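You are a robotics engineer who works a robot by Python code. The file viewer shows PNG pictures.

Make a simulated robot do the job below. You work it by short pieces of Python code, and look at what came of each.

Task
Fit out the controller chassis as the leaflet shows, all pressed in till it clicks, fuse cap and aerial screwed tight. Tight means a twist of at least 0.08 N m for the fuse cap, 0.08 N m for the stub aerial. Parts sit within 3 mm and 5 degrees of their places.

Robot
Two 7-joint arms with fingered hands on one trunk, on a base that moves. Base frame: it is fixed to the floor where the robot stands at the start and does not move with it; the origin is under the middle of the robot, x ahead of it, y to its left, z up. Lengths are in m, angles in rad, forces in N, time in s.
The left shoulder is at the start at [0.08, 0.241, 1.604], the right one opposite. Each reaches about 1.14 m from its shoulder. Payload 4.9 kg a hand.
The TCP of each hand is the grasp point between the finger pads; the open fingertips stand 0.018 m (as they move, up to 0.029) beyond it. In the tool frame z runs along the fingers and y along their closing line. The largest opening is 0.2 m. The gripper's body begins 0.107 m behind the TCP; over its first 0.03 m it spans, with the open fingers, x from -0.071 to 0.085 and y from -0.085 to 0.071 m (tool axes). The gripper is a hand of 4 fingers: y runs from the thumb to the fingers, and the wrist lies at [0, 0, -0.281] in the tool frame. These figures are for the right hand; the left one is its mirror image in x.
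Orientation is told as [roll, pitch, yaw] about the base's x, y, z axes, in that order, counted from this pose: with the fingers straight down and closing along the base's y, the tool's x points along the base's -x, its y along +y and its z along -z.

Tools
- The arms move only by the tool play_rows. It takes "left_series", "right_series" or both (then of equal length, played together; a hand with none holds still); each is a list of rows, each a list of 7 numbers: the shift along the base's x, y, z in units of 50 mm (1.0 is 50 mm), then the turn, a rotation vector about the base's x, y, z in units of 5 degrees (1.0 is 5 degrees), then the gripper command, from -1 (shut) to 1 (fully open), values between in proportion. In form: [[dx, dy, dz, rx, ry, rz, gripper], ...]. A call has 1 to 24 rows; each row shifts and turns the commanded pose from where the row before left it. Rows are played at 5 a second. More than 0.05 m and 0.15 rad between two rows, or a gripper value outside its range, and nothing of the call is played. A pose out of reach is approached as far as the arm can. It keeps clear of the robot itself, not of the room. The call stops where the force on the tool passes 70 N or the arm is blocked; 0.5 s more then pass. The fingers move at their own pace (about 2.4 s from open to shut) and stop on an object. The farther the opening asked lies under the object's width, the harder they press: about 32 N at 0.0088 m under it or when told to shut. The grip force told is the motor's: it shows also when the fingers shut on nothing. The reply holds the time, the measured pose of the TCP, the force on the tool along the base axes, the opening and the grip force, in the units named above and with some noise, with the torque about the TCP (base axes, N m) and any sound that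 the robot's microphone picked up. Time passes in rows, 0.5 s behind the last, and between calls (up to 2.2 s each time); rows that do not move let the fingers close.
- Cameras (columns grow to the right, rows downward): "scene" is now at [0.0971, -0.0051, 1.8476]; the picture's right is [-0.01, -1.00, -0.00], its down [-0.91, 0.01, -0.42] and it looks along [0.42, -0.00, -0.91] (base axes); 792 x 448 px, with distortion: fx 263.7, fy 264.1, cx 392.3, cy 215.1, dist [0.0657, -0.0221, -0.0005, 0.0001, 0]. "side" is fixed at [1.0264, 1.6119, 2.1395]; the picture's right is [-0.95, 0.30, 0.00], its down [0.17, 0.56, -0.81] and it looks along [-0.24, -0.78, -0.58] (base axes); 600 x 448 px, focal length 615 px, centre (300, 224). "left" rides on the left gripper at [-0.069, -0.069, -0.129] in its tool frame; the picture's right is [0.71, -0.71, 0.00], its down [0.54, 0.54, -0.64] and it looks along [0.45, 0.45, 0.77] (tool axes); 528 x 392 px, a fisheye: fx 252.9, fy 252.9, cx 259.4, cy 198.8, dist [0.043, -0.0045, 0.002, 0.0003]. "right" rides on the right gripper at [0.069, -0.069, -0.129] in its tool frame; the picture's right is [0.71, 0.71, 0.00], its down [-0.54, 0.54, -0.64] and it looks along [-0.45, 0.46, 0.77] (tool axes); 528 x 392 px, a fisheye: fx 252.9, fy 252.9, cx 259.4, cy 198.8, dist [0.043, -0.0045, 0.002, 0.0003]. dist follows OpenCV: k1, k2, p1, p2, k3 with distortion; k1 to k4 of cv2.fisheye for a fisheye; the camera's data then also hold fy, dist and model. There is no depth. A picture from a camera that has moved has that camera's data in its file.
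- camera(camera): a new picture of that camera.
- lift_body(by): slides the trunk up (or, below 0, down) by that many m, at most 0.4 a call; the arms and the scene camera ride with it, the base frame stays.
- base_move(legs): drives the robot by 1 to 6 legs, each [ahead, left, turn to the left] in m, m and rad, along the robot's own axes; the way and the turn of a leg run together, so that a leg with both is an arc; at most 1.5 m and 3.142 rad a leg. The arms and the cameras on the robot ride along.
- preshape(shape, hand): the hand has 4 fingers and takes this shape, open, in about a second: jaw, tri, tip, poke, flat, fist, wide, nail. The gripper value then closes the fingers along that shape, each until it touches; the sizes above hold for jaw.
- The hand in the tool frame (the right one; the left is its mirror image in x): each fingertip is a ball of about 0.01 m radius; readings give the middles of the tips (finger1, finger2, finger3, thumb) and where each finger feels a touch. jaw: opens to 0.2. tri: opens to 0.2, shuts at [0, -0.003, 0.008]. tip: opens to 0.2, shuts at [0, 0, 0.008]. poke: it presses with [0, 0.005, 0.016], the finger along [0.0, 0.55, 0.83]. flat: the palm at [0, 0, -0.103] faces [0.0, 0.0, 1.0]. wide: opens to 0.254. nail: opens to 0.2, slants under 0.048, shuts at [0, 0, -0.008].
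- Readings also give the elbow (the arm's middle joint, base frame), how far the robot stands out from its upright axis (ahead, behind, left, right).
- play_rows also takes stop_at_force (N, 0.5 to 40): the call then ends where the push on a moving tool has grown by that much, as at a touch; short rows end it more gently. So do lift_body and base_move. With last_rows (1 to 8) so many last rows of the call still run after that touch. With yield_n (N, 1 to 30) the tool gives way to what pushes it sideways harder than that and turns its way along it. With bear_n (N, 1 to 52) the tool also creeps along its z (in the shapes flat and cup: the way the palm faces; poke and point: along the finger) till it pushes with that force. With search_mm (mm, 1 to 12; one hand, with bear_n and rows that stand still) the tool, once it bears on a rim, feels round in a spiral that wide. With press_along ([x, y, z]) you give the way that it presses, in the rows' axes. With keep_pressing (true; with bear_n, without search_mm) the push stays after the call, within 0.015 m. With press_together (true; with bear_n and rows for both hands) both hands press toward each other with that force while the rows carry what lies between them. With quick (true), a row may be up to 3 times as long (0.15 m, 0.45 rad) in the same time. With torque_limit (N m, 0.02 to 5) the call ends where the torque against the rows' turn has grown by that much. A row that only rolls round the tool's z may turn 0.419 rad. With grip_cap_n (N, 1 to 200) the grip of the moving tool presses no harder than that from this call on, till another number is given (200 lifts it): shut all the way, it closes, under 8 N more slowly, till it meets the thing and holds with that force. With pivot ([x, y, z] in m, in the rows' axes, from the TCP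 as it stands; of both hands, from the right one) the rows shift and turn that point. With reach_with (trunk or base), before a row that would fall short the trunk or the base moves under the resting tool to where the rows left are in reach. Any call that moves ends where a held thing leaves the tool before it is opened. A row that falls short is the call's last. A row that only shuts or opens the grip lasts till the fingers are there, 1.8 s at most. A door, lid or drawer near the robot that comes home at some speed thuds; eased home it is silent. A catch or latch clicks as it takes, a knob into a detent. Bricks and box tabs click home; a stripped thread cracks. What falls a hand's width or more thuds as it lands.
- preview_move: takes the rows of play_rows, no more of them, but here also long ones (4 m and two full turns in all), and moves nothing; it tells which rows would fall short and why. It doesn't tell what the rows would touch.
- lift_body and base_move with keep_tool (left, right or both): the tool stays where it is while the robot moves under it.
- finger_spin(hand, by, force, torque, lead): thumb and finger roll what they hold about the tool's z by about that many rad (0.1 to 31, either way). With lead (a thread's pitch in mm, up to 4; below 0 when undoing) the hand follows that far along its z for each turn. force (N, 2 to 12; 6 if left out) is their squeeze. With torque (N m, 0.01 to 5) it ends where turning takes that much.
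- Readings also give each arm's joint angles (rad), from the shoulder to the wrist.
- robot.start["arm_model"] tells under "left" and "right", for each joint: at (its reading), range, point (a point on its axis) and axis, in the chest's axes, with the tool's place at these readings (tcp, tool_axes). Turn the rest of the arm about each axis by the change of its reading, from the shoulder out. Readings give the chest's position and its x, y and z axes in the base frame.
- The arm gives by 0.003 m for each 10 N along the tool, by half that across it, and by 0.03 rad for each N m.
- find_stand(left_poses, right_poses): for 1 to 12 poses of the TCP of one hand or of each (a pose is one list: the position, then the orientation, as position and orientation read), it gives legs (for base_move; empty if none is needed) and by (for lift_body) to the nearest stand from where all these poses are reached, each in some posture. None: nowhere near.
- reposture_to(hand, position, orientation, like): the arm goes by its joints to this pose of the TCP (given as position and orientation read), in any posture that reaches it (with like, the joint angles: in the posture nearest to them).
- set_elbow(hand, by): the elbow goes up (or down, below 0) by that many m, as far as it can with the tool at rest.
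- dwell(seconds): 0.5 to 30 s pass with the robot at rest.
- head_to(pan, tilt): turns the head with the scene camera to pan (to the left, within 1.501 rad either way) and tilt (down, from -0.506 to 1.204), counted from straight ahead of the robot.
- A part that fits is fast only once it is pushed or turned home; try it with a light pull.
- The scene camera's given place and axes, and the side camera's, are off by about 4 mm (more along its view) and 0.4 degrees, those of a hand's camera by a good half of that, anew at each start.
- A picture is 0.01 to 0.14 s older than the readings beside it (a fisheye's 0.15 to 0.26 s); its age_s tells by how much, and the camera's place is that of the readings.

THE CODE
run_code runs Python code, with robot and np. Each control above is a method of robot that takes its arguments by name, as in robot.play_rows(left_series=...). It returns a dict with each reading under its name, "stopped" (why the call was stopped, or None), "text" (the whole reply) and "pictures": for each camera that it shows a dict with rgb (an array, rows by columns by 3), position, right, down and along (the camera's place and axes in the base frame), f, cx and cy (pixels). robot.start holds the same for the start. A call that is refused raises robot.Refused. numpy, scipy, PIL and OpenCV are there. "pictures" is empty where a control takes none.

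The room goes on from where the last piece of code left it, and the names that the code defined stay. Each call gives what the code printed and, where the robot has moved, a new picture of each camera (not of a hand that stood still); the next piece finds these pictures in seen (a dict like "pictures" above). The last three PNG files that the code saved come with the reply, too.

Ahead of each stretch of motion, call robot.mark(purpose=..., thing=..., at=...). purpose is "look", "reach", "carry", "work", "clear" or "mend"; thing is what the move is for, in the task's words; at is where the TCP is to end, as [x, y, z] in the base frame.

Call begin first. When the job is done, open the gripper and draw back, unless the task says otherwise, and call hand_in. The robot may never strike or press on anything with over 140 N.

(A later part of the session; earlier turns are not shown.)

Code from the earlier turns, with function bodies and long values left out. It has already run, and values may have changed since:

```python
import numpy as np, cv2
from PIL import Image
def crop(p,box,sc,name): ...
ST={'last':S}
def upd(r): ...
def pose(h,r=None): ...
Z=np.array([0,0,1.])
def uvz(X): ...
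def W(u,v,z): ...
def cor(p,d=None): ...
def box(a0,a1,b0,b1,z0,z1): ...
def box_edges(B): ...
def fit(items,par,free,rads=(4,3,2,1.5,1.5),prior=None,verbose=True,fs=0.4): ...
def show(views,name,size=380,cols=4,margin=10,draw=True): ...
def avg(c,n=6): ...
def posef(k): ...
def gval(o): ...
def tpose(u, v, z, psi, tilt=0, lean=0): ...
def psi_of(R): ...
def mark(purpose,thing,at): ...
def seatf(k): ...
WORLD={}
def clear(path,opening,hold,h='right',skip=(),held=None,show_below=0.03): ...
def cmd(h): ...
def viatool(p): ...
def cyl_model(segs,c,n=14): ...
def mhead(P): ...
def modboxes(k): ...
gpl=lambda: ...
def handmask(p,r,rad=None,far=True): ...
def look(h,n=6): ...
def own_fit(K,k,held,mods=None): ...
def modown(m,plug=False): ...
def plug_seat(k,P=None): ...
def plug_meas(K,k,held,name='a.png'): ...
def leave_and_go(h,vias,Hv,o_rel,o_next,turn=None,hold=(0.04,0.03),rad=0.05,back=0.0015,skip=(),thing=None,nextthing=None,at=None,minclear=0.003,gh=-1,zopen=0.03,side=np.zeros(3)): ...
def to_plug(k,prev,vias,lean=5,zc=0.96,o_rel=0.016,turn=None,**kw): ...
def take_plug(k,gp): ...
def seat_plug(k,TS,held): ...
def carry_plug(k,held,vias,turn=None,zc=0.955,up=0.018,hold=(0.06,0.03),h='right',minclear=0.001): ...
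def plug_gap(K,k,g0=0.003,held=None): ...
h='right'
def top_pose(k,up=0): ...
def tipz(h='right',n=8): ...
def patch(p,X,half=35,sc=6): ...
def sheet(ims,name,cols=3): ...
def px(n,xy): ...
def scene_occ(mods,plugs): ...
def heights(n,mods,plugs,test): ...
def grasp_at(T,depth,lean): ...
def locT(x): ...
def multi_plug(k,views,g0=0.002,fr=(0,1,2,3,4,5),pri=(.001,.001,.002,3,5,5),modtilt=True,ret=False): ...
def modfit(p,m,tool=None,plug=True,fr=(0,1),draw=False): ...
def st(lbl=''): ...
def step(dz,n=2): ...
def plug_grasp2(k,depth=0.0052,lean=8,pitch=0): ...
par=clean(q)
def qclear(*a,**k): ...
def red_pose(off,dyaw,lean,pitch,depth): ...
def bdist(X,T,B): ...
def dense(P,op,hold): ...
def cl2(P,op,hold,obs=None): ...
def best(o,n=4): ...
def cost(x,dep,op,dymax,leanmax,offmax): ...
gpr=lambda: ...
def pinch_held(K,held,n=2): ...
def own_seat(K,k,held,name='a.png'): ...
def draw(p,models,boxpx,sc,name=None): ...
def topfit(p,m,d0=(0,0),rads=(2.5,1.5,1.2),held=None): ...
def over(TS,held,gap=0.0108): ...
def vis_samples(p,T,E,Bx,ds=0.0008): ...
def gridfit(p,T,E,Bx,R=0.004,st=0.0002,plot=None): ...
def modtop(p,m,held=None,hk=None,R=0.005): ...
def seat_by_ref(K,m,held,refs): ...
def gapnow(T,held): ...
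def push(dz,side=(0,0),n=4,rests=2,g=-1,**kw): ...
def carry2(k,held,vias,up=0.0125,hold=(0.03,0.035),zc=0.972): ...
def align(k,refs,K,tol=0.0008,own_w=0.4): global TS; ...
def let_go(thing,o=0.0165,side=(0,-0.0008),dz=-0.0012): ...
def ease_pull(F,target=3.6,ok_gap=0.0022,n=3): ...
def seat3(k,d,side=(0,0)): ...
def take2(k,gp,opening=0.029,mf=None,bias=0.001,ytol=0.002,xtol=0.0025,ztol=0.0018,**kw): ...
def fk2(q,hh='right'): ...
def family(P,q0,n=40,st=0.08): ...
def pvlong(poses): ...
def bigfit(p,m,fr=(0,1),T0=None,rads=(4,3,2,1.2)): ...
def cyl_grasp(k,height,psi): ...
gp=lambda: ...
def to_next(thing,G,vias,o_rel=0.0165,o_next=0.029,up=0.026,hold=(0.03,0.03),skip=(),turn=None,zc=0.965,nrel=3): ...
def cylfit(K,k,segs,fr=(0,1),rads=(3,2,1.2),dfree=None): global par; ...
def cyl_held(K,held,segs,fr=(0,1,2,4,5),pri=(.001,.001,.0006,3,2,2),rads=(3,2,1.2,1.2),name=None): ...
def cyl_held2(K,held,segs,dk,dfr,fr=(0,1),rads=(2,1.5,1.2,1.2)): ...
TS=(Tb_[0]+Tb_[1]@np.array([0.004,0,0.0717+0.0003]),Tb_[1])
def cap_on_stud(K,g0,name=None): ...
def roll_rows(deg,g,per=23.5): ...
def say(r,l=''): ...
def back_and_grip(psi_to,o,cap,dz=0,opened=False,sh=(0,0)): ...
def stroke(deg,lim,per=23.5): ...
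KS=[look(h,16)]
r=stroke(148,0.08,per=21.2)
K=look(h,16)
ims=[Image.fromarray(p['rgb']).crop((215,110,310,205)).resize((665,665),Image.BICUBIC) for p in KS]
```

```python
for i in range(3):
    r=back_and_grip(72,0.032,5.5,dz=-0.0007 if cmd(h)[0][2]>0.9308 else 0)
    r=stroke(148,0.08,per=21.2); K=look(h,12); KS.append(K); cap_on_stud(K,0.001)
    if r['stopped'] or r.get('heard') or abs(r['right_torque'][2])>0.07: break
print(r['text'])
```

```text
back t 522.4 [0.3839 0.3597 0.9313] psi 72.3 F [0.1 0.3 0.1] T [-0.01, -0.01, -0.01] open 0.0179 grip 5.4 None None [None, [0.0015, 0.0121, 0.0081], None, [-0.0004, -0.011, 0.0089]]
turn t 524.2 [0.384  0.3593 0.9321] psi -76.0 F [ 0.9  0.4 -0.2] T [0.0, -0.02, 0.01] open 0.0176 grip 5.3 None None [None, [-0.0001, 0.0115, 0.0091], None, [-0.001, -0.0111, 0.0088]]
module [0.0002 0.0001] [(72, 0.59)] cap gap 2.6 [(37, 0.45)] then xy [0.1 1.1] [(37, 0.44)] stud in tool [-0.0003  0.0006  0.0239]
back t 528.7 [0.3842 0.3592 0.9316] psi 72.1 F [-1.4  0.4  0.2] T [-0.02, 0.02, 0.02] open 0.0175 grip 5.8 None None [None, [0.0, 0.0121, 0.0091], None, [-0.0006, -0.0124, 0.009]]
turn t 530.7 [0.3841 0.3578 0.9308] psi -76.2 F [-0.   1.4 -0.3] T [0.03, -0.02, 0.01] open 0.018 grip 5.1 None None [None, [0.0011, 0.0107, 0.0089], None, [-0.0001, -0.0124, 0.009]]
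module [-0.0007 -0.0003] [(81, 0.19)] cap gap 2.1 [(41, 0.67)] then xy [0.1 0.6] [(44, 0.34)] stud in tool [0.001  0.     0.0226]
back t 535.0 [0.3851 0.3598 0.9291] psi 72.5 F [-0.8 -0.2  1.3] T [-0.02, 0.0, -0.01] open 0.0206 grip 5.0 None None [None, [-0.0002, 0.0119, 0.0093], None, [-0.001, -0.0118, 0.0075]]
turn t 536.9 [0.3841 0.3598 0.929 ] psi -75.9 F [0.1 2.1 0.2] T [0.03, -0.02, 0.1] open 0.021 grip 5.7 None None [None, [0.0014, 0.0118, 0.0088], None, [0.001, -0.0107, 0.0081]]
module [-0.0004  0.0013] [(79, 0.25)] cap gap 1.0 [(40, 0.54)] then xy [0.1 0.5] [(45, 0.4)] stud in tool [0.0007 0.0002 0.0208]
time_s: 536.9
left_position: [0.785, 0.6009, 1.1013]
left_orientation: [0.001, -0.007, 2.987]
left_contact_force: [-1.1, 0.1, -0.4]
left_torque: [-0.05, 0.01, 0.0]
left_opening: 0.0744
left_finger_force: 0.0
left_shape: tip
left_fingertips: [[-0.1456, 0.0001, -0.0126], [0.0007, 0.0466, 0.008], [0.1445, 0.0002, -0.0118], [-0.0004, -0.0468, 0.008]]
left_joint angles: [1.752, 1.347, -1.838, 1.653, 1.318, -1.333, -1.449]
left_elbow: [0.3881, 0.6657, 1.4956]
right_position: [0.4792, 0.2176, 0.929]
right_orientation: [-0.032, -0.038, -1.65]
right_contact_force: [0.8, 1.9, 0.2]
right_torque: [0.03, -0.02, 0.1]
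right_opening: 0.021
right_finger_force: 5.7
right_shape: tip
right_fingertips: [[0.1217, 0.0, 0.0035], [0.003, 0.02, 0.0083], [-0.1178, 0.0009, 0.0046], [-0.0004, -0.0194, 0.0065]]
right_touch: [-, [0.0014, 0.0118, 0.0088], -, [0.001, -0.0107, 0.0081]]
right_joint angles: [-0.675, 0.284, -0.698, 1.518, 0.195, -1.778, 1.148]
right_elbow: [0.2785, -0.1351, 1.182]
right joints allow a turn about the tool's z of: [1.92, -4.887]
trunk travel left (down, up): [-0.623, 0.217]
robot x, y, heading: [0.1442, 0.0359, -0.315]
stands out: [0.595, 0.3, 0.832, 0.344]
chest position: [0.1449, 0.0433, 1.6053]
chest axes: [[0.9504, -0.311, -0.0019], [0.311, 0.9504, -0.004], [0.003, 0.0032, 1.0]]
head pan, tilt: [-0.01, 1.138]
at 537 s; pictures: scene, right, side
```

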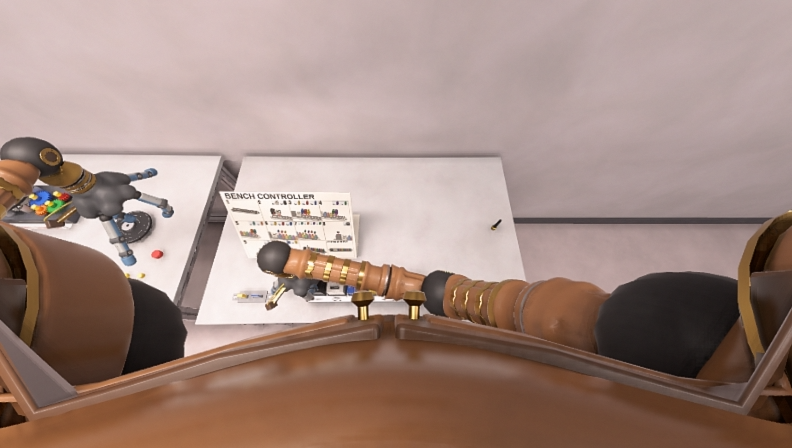

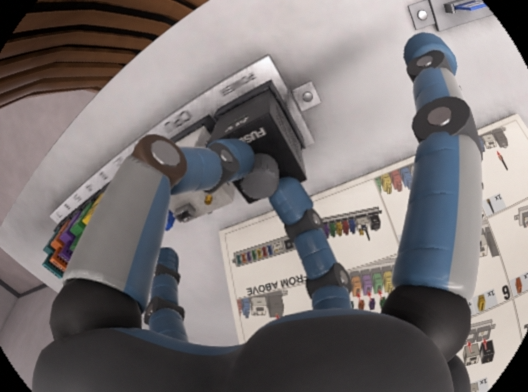

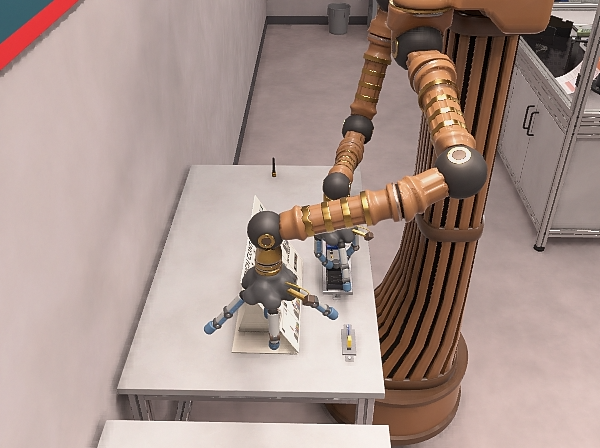

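```python
Ts=[]
for i in range(3):
    r=robot.dwell(seconds=0.5); upd(r); Ts.append(r['right_torque']); print(r['right_torque'],r['right_mean force'],r['right_touch'])
print([k for k in r if 'torque' in k], np.mean(Ts,0))
c=cmd(h); print(np.degrees(np.arccos(-c[1][2,2])),uvz(c[1][:,2]),uvz(pose(h)[1][:,2]))
K=look(h,12); ims=[Image.fromarray(p['rgb']).crop((215,110,310,205)).resize((475,475),Image.BICUBIC) for p in KS[1:]+[K]]; sheet(ims,'a.png',3)
```

```text
[0.03, 0.0, 0.05] [0.58, 2.18, -0.51] [None, [0.0007, 0.0117, 0.009], None, [0.0003, -0.0107, 0.0081]]
[0.0, -0.03, 0.03] [0.75, 2.48, 0.08] [None, [0.0016, 0.0117, 0.0091], None, [0.0002, -0.011, 0.0086]]
[0.02, -0.02, 0.04] [1.38, 2.08, -0.11] [None, [0.001, 0.0113, 0.0093], None, [0.0, -0.0119, 0.0082]]
['left_torque', 'right_torque'] [ 0.0167 -0.0167  0.04  ]
2.176681325887798 [ 0.0107 -0.0365 -0.9993] [-0.0221 -0.0419 -0.9989]
at 538 s; pictures: scene, side, a.png
```

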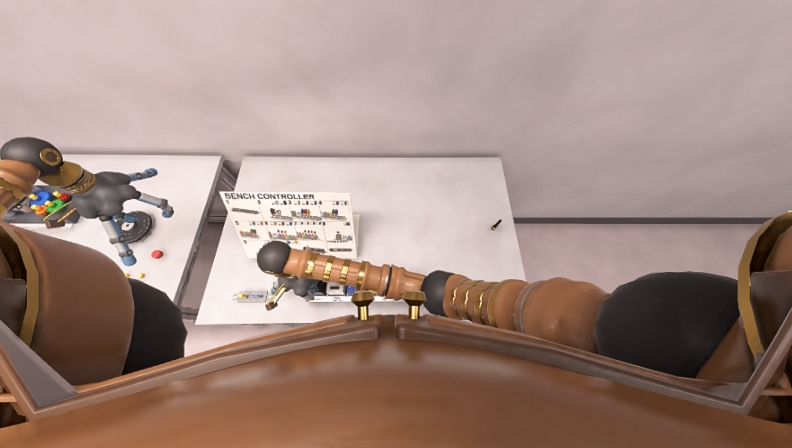

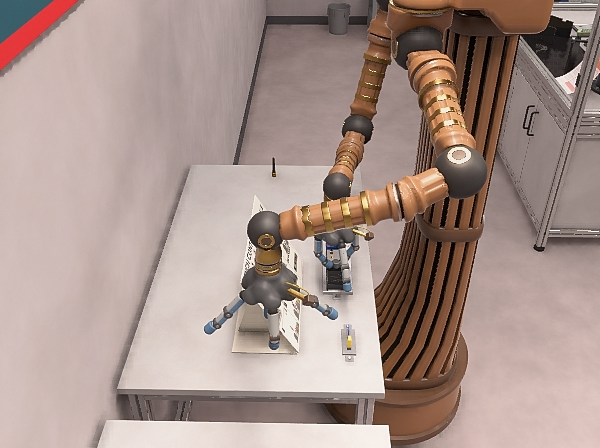

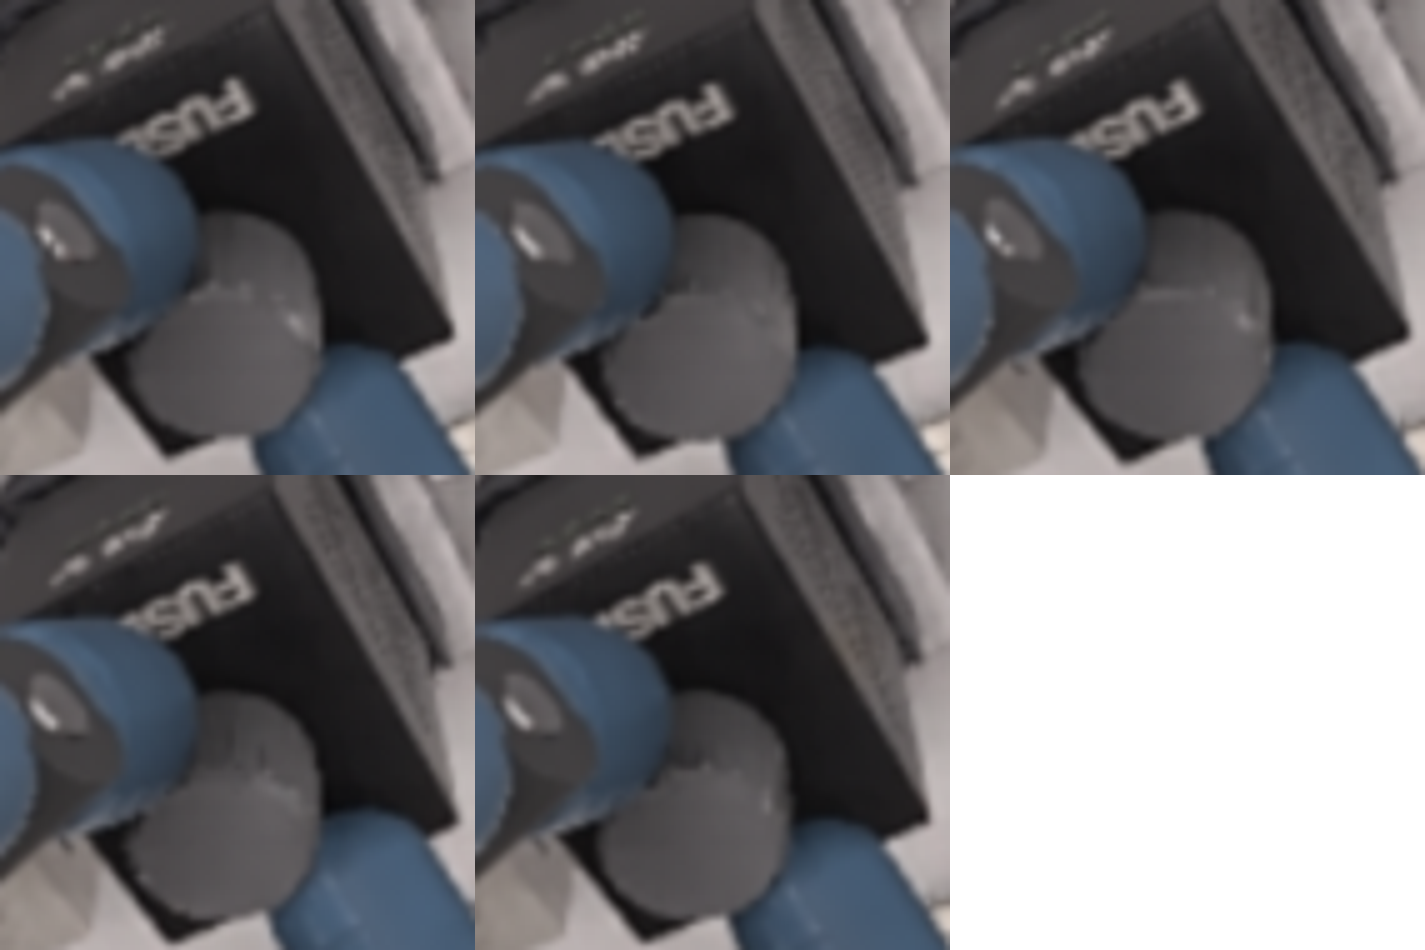

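```python
def roll_rows(deg,g,per=23.5):
    n=int(np.ceil(abs(deg)/per)); return [[0,0,0,0,0,-deg/n/5,float(g)] for i in range(n)]
def level_row(g,sh=np.zeros(3)):
    R=pose(h)[1]; zt=R[:,2]; ax=np.cross(zt,-Z); return [*map(float,sh/0.05),*map(float,np.degrees(ax)/5),float(g)]
o=gval(0.031); c=cmd(h); sh=W(0.3845,0.3596,0.9300)-c[0]; print(uvz(sh))
rows=[[0,0,0,0,0,0,o],level_row(o,sh)]+roll_rows(-92,o)+[[0,0,0,0,0,0,o],[0,0,0,0,0,0,-1],[0,0,0,0,0,0,-1]]
r=robot.play_rows(right_series=rows,grip_cap_n=12); upd(r); say(r,'back'); print(r['right_orientation'],r['right_fingertips'],r['right_mean force'])
K=look(h,8); cap_on_stud(K,0.001)
r=stroke(84,0.11,per=3.5); print(r['right_fingertips'])
```

```text
[ 0.0007  0.0007 -0.0003]
back t 542.7 [0.3836 0.3583 0.9293] psi 16.3 F [ 0.4 -2.9 -0.2] T [-0.04, 0.01, -0.01] open 0.0175 grip 11.9 None None [None, [-0.0001, 0.0121, 0.0082], None, [-0.0004, -0.0119, 0.0095]]
[-0.002, -0.003, -0.042] [[0.1269, -0.0002, 0.0018], [0.0008, 0.019, 0.0081], [-0.1287, -0.0004, 0.0004], [0.0, -0.0179, 0.0076]] [-0.27, -1.18, 0.28]
module [-0.0012  0.0005] [(78, 0.34)] cap gap 1.0 [(41, 0.4)] then xy [-0.1  0. ] [(41, 0.25)] stud in tool [0.0006 0.0006 0.0211]
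turn t 544.8 [0.3844 0.3579 0.9298] psi -5.1 F [ 1.4 -1.3  0.2] T [-0.06, -0.02, 0.14] open 0.0182 grip 11.9 None stopped in row 7 (right hand): the torque grew by the amount asked; the commanded pose is now the measured one [None, [0.0005, 0.0119, 0.0079], None, [0.0015, -0.0119, 0.0097]]
[[0.116, 0.0001, 0.0061], [0.002, 0.0183, 0.0082], [-0.121, -0.0006, 0.0041], [0.0, -0.0179, 0.0076]]
at 545 s; pictures: scene, right, side
```

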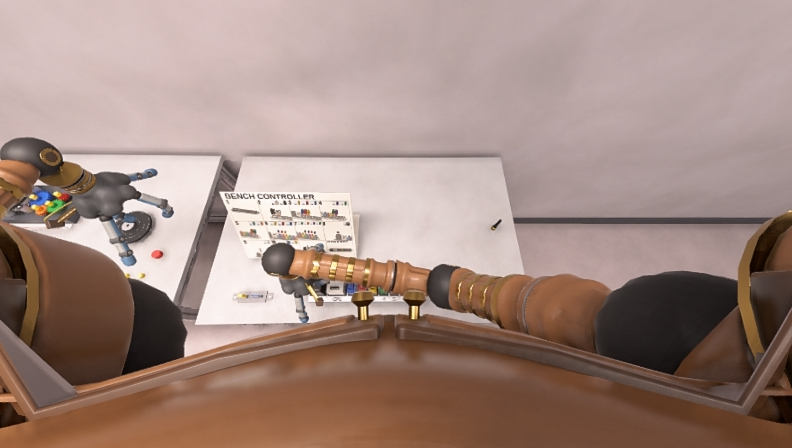

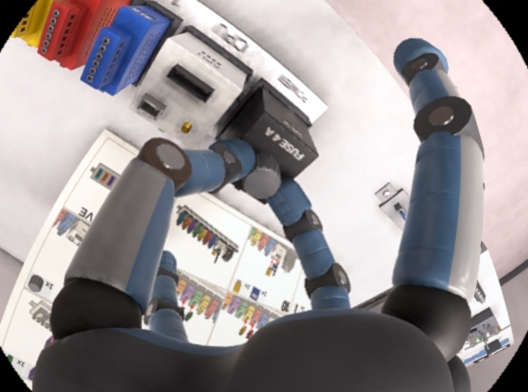

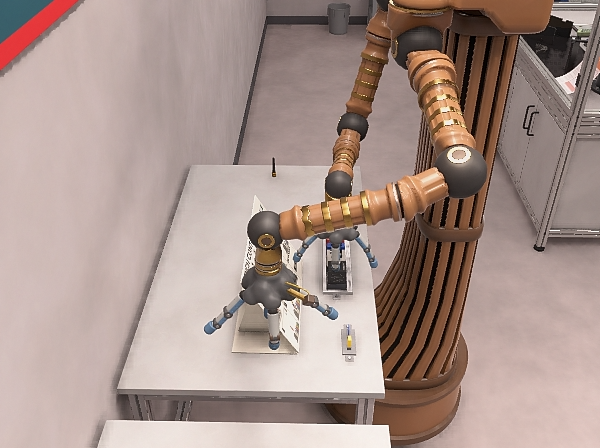

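```python
r=robot.dwell(seconds=0.5); upd(r); print(r['right_torque'],r['right_mean force'],r['right_touch'],r.get('heard'))
HELD=(np.array([0,0,pose(h)[0][2]-TS[0][2]]),np.diag([1,-1,-1.]))
K0=look(h,8)
F,r=push(0.0022,n=1)
if F[2]>-2.8: F,r=push(0.0012,n=1)
K=look(h,8); cap_on_stud(K,0.001); KC9=K
ims=[Image.fromarray(p['rgb']).crop((200,80,340,215)).resize((700,675),Image.BICUBIC) for p in (K0,K)]; sheet(ims,'a.png',2)
```

```text
[-0.03, 0.02, 0.12] [0.98, -1.42, 0.19] [None, [0.0008, 0.0116, 0.0076], None, [0.001, -0.0122, 0.0092]] None
t 546.4 cmd z 0.9320 meas [0.385  0.3587 0.9301] gap 0.3 F [-0.4 -0.9 -4.6] T [-0.01, -0.03, 0.16] None None [None, [0.0006, 0.0124, 0.0078], None, [0.0007, -0.0105, 0.0097]]
module [-0.0009  0.0006] [(66, 0.29)] cap gap 2.1 [(46, 0.38)] then xy [-0.1  0. ] [(46, 0.38)] stud in tool [0.0018 0.0001 0.0219]
at 546 s; pictures: scene, side, a.png
```

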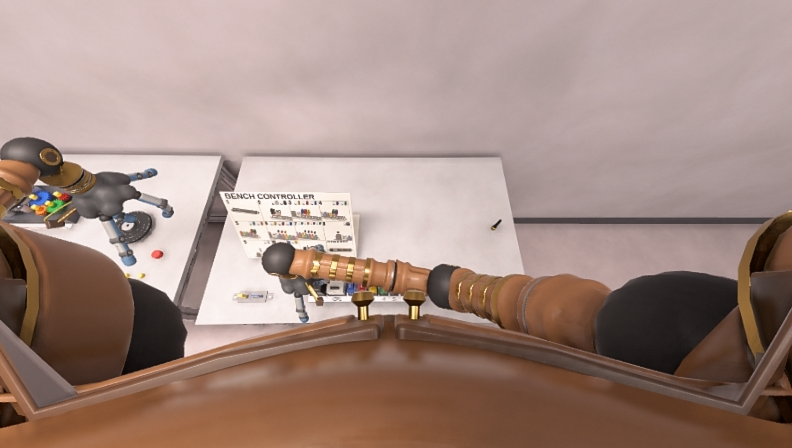

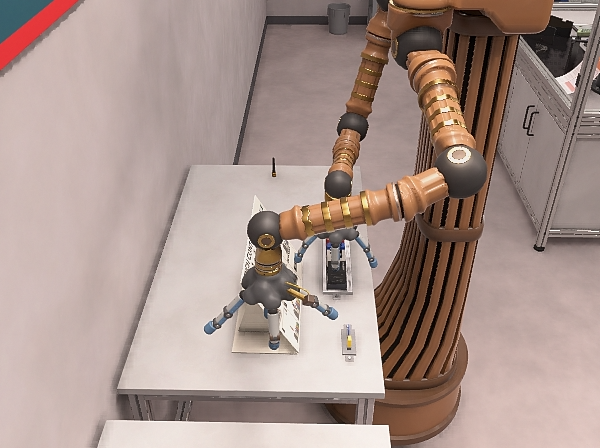

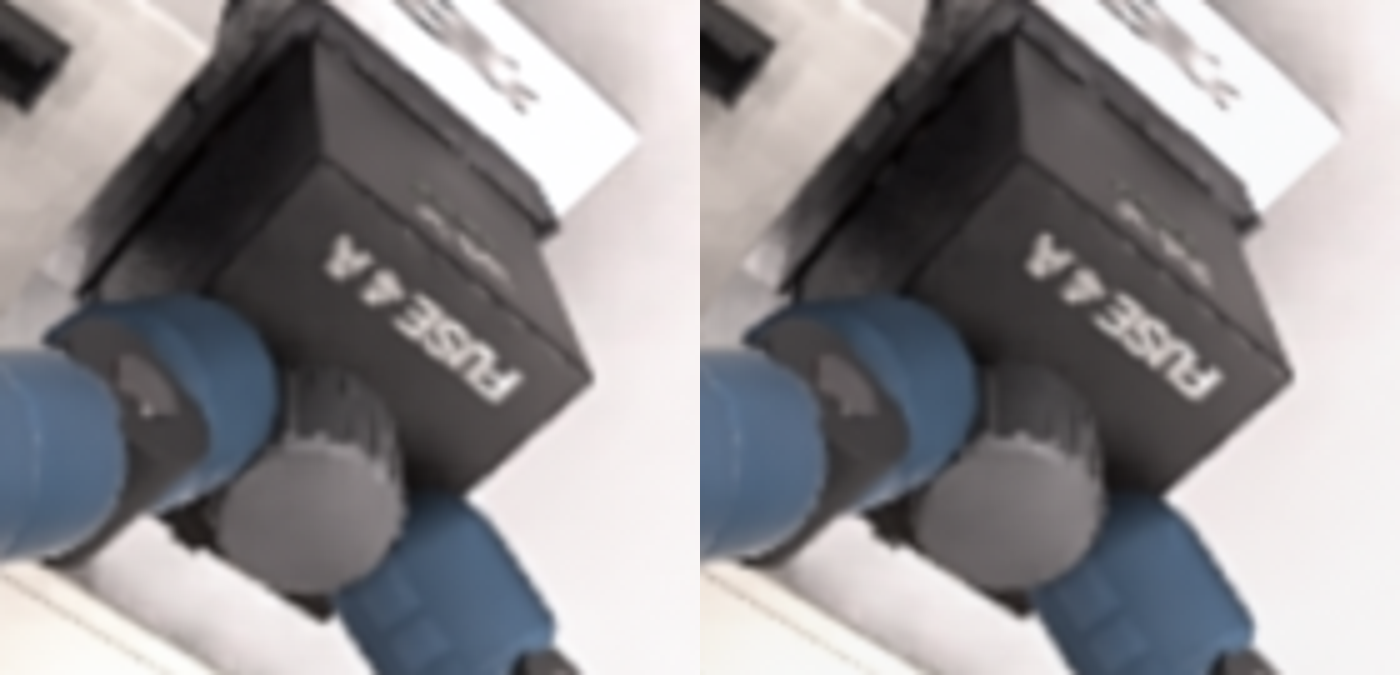

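```python
names=['KC4','KC9','KB1','KB2','KR4','K20','KC5','KS0']; KS0=KS[0]
ims=[]; TWs={}
for n in names:
    p=globals()[n]; T,dx,rs=bigfit(p,'white',rads=(3,2,1.2)); TWs[n]=T; print(n,dx,rs)
    im,o=patch(cor(viatool(p)),T[0]+0.063*Z,55,4); ims.append(im); print('   ',o)
sheet(ims,'a.png',4)
ims=[]
for n in ['K10','K11','K13','K14','K16','KM1']:
    p=globals()[n]; T=posef('white')(par) if n in('K10','K11','K13') else seatf('white')(par)
    im,o=patch(cor(viatool(p)),T[0]+(0.063+(0.035 if n=='K14' else 0))*Z,62,4); ims.append(im); print(n,o)
sheet(ims,'b.png',3)
```

```text
KC4 [0.0011 0.0008] [(144, 0.19)]
    (210, 3)
KC9 [0.0004 0.0002] [(129, 0.2)]
    (125, 43)
KB1 [0.0006 0.0009] [(89, 0.22)]
    (255, 142)
KB2 [0.001  0.0015] [(74, 0.23)]
    (255, 150)
KR4 [0.0003 0.0022] [(62, 0.29)]
    (276, 164)
K20 [0.0005 0.0001] [(150, 0.3)]
    (253, 53)
KC5 [-0.001   0.0002] [(71, 0.36)]
    (200, 171)
KS0 [ 0.001  -0.0004] [(29, 0.12)]
    (130, 137)
K10 (197, 97)
K11 (195, 129)
K13 (194, 128)
K14 (192, 127)
K16 (193, 126)
KM1 (162, -80)
at 546 s; pictures: a.png, b.png
```

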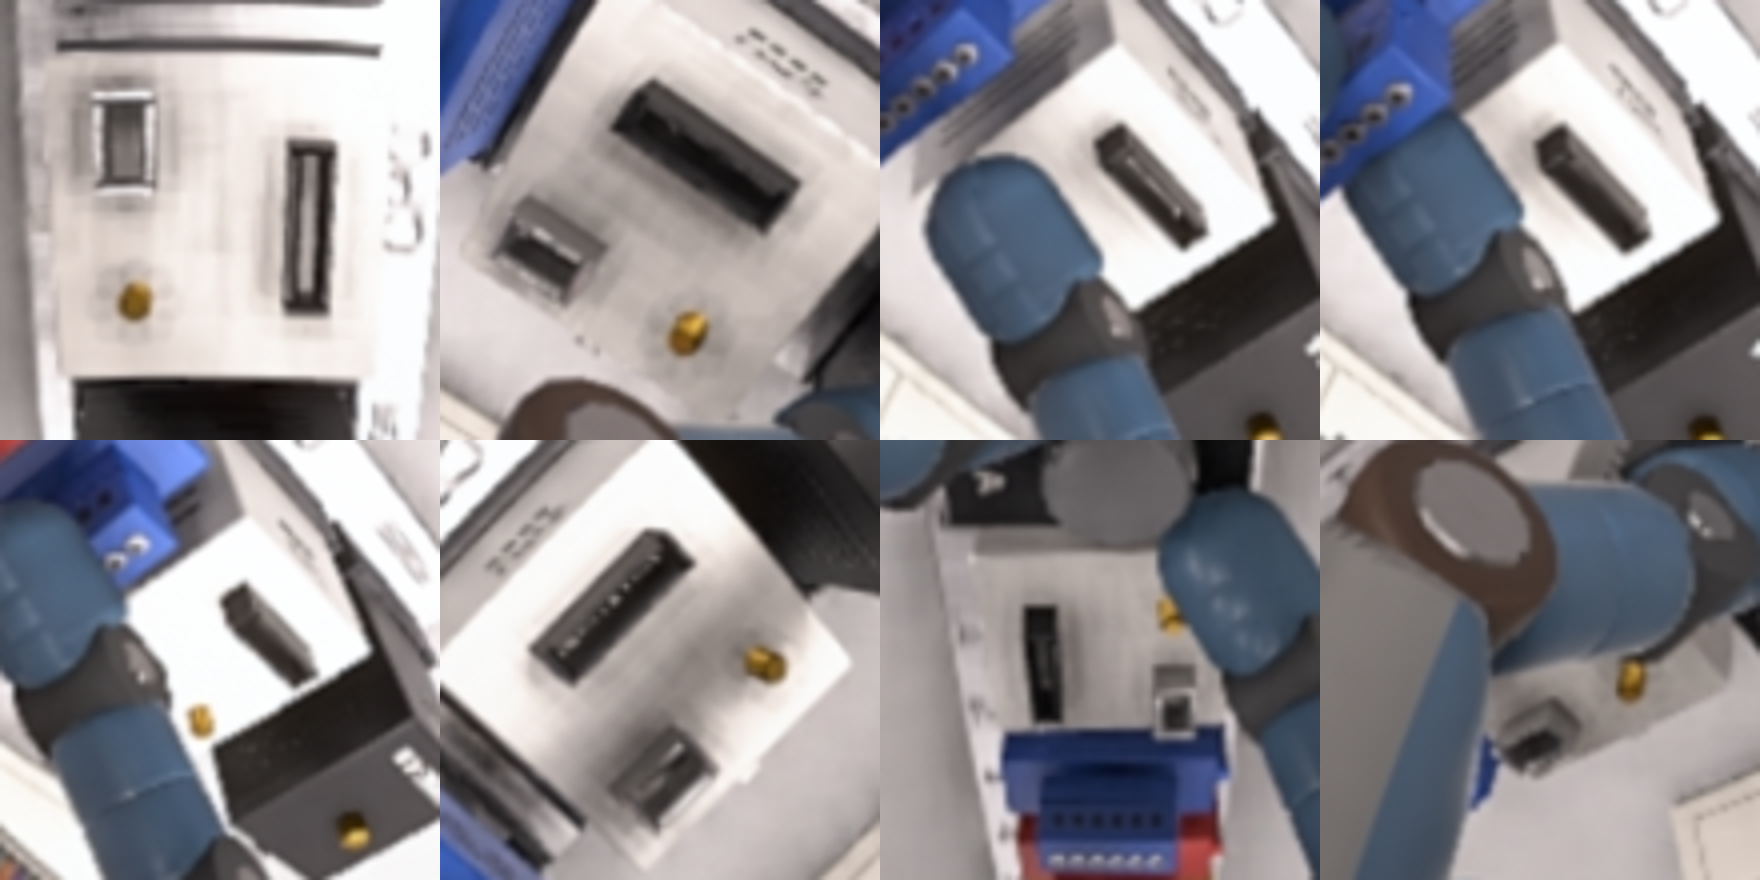

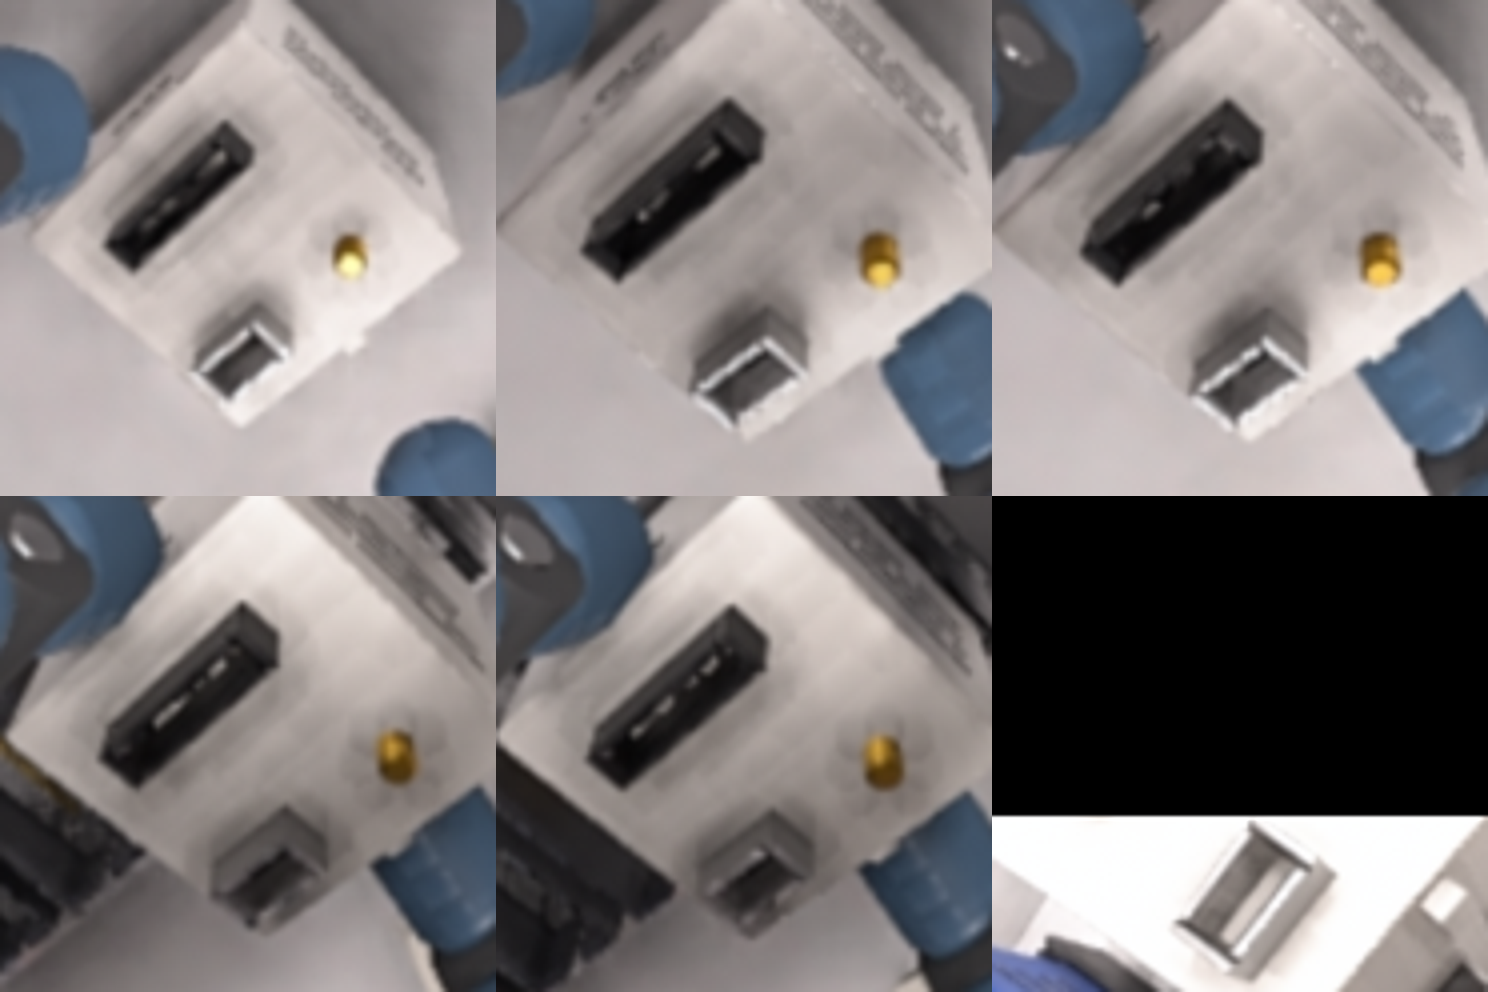

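```python
for n in ('K10','K11'):
    T,dx,rs=bigfit(globals()[n],'white',fr=(0,1,3),T0=posef('white')(par),rads=(3,2,1.2)); TWs[n]=T; print(n,dx,rs)
HW=par['dwhite'][2]
def fbox(f): return box(f[0]-f[2]/2,f[0]+f[2]/2,f[1]-f[3]/2,f[1]+f[3]/2,HW,HW+f[4])
def wmodel(p,T,which=('sd','usb','st'),inner=False):
    cpos=T[1].T@(cor(p)['position']-T[0])
    def mf(P):
        E=[];Bx=[fbox(P['fsd']),fbox(P['fusb']),box(-.028,.028,-.029,.029,0,HW-1e-4)]
        if 'sd' in which: E+=box_edges(Bx[0])
        if 'usb' in which: E+=box_edges(Bx[1])
        if 'st' in which:
            s=P['fst']; off=np.array([s[0],s[1],HW]); e,_=cyl_model([(s[2],s[2],0,s[3])],cpos-off); E+=[(a+off,b+off) for a,b in e]
        return E,Bx
    return mf
P=dict(par,fsd=np.array([-0.0135,0.002,0.008,0.030,0.007]),fusb=np.array([0.016,-0.013,0.010,0.017,0.009]),fst=np.array([0.015,0.014,0.003,0.007]))
use=['KC4','KC9','KB1','KR4','K20','KC5','K10','K11']
items=[(viatool(globals()[n]),(lambda P,T=TWs[n]:T),wmodel(viatool(globals()[n]),TWs[n])) for n in use]
q=fit(items,P,{'fsd':[0,1,2,3,4],'fusb':[0,1,2,3,4],'fst':[0,1,2,3]},rads=(4,3,2,1.5,1.2))
show([(p,[(pf(q),mf(q))]) for p,pf,mf in items],'a.png',440,margin=6)
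```

```text
K10 [ 0.0007 -0.0003  0.3203] [(121, 0.24)]
K11 [-0.0005  0.0001  0.3373] [(133, 0.29)]
res [(147, 0.32), (137, 0.16), (69, 0.24), (54, 0.6), (138, 0.25), (92, 0.56), (105, 1.03), (129, 0.55)]
fsd [-0.0141 -0.      0.0076  0.0294  0.0101] sd [0.     0.0001 0.0001 0.0001 0.0001]
fusb [ 0.0157 -0.0135  0.0067  0.0158  0.008 ] sd [0.0001 0.0001 0.0001 0.0001 0.0002]
fst [0.0147 0.014  0.0025 0.0076] sd [0.0001 0.0001 0.0001 0.0002]
at 546 s; pictures: a.png
```

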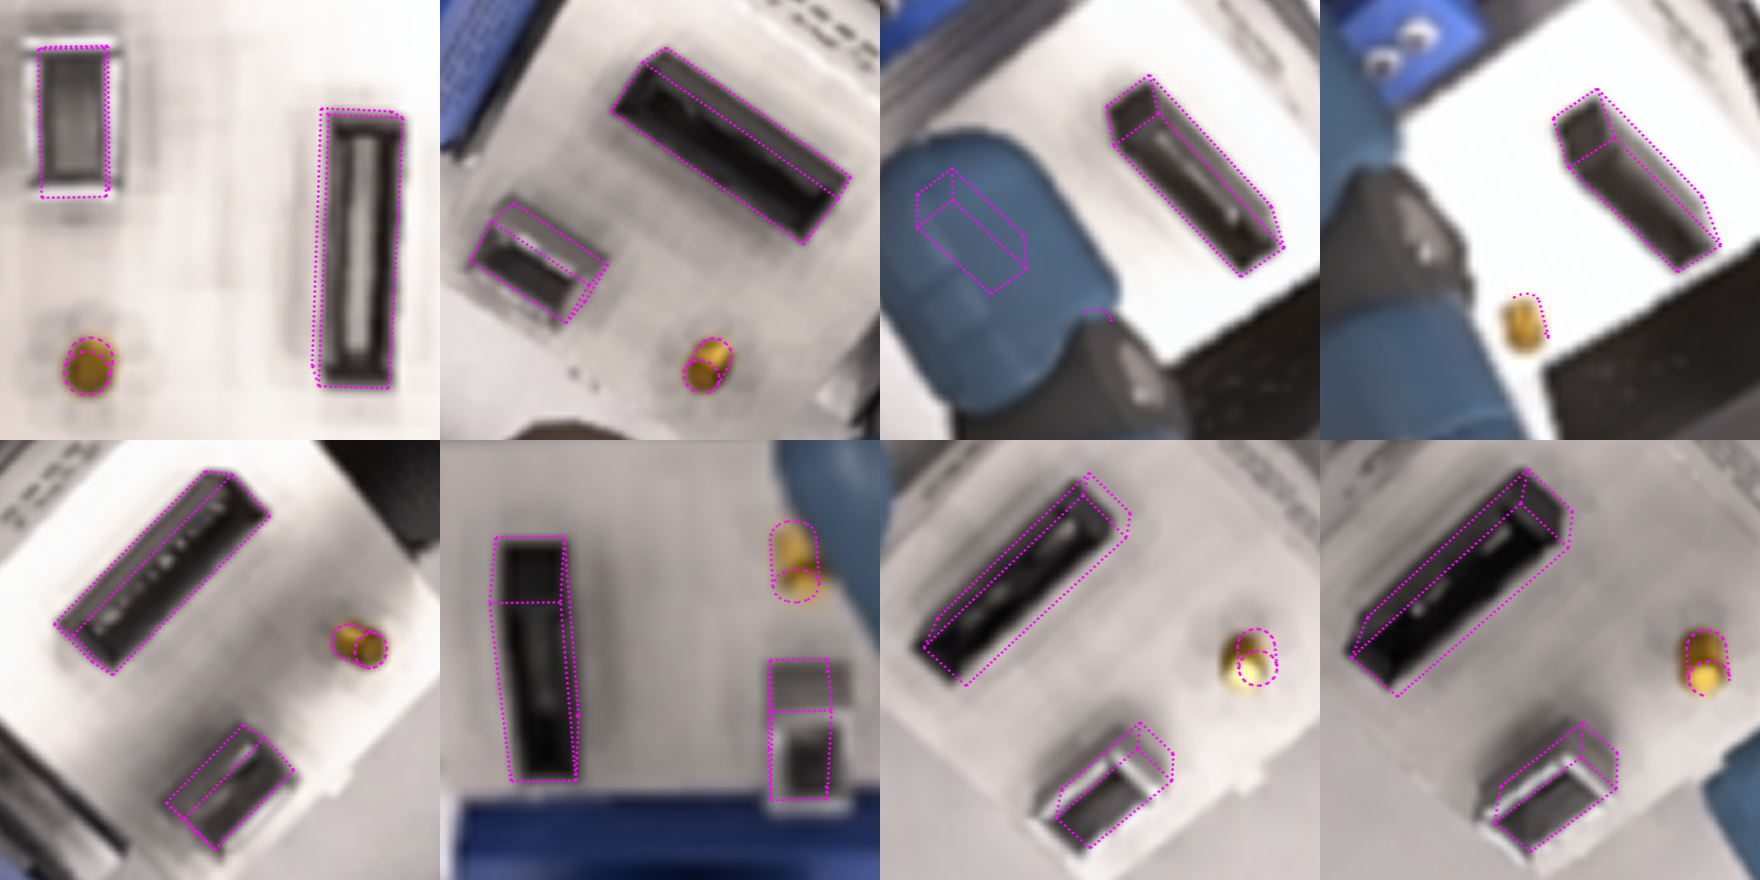

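```python
import inspect
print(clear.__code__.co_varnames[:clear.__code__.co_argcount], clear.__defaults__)
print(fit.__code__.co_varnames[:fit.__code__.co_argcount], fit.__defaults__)
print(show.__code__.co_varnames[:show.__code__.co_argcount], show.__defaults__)
print(list(WORLD.keys())); print(WORLD['white'] if 'white' in WORLD else None)
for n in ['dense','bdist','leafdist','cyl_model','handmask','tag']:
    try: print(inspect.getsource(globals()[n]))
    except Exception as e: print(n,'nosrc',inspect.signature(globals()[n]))
SC=avg('scene',8); SD_=avg('side',8)
crop(SC,(0,0,792,448),1.8,'a.png'); crop(SD_,(0,0,600,448),2,'b.png')
print({k:v for k,v in q.items() if k in('fsd','fusb','fst')},HW,TWs if 'TWs' in globals() else None)
```

```text
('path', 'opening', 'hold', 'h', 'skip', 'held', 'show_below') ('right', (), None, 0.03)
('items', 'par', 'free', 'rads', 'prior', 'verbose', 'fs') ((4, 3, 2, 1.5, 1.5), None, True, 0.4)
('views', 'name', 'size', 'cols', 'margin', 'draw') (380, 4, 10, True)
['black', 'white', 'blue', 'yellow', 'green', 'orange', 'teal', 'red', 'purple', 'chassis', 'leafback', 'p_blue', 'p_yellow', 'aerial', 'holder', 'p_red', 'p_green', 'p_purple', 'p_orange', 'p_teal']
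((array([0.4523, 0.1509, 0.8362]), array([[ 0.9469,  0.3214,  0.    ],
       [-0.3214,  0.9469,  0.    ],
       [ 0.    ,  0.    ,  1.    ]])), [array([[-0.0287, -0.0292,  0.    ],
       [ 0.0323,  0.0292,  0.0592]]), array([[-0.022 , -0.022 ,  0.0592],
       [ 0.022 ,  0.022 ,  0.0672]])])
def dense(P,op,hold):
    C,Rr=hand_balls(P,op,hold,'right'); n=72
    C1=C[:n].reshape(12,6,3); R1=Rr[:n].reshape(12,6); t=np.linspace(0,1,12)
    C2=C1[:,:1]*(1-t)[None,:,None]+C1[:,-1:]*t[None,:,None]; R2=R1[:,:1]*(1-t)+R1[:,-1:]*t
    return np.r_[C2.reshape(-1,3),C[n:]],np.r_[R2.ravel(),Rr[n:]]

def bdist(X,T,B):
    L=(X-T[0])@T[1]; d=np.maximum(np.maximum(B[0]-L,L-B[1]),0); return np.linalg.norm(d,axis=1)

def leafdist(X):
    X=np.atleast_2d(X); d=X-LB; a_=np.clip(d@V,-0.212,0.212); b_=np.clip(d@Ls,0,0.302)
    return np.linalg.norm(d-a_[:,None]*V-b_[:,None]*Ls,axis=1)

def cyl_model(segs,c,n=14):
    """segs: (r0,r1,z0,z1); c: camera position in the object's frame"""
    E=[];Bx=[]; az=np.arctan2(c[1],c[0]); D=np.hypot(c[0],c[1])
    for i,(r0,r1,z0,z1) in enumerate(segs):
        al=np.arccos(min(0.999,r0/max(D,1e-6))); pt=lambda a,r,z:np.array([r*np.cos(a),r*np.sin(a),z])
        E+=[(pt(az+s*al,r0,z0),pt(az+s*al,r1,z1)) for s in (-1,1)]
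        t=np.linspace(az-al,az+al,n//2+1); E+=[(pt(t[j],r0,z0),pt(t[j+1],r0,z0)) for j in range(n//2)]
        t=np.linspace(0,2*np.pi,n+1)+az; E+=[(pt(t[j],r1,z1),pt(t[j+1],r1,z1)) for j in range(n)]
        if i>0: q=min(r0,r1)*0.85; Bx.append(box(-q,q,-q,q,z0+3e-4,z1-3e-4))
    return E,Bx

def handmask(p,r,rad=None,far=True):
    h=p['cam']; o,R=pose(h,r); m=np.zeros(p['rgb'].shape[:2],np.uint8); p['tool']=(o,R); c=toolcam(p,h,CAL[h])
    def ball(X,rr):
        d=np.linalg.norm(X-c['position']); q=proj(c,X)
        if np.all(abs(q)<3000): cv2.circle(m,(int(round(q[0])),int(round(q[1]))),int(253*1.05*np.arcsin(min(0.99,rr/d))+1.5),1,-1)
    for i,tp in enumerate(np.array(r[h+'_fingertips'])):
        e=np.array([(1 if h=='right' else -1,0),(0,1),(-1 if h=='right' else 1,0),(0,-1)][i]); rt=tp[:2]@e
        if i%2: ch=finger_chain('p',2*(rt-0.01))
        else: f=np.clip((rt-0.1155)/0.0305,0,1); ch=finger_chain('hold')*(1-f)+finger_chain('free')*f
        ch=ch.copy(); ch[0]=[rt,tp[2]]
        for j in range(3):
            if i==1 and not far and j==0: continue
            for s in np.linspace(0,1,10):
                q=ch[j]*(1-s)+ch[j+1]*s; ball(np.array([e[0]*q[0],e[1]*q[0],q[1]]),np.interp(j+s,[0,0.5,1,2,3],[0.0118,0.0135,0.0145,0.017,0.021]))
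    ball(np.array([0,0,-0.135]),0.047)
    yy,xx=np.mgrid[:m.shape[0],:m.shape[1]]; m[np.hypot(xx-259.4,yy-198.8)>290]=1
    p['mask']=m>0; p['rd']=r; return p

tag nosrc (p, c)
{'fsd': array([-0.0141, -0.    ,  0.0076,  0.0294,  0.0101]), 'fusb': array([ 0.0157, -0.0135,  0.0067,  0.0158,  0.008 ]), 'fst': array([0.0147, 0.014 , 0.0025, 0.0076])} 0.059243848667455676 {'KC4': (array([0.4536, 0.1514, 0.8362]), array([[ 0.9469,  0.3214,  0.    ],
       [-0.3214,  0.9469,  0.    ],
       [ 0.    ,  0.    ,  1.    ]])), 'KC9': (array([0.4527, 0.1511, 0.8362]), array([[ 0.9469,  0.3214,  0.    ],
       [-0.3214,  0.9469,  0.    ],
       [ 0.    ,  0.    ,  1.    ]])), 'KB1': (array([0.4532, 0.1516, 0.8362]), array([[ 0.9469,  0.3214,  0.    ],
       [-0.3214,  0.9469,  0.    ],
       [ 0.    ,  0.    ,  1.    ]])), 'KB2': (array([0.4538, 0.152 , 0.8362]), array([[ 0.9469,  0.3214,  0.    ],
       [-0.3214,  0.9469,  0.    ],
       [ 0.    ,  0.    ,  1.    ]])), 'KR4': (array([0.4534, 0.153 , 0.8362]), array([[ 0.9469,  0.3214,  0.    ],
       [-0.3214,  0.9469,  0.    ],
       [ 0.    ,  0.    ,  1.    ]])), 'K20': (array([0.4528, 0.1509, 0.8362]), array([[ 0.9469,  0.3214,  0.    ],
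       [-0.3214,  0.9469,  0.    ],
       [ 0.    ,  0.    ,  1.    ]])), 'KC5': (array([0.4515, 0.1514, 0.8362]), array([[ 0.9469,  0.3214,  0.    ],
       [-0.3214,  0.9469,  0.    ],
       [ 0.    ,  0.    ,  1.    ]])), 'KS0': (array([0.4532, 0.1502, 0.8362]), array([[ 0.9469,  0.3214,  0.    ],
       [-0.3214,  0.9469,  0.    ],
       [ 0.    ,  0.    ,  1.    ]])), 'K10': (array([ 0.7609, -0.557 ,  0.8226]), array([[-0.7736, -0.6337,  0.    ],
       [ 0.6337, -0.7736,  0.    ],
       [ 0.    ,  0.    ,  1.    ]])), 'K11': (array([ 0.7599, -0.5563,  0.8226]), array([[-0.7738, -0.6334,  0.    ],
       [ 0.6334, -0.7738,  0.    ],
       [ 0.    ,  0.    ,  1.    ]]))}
at 546 s; pictures: a.png, b.png
```

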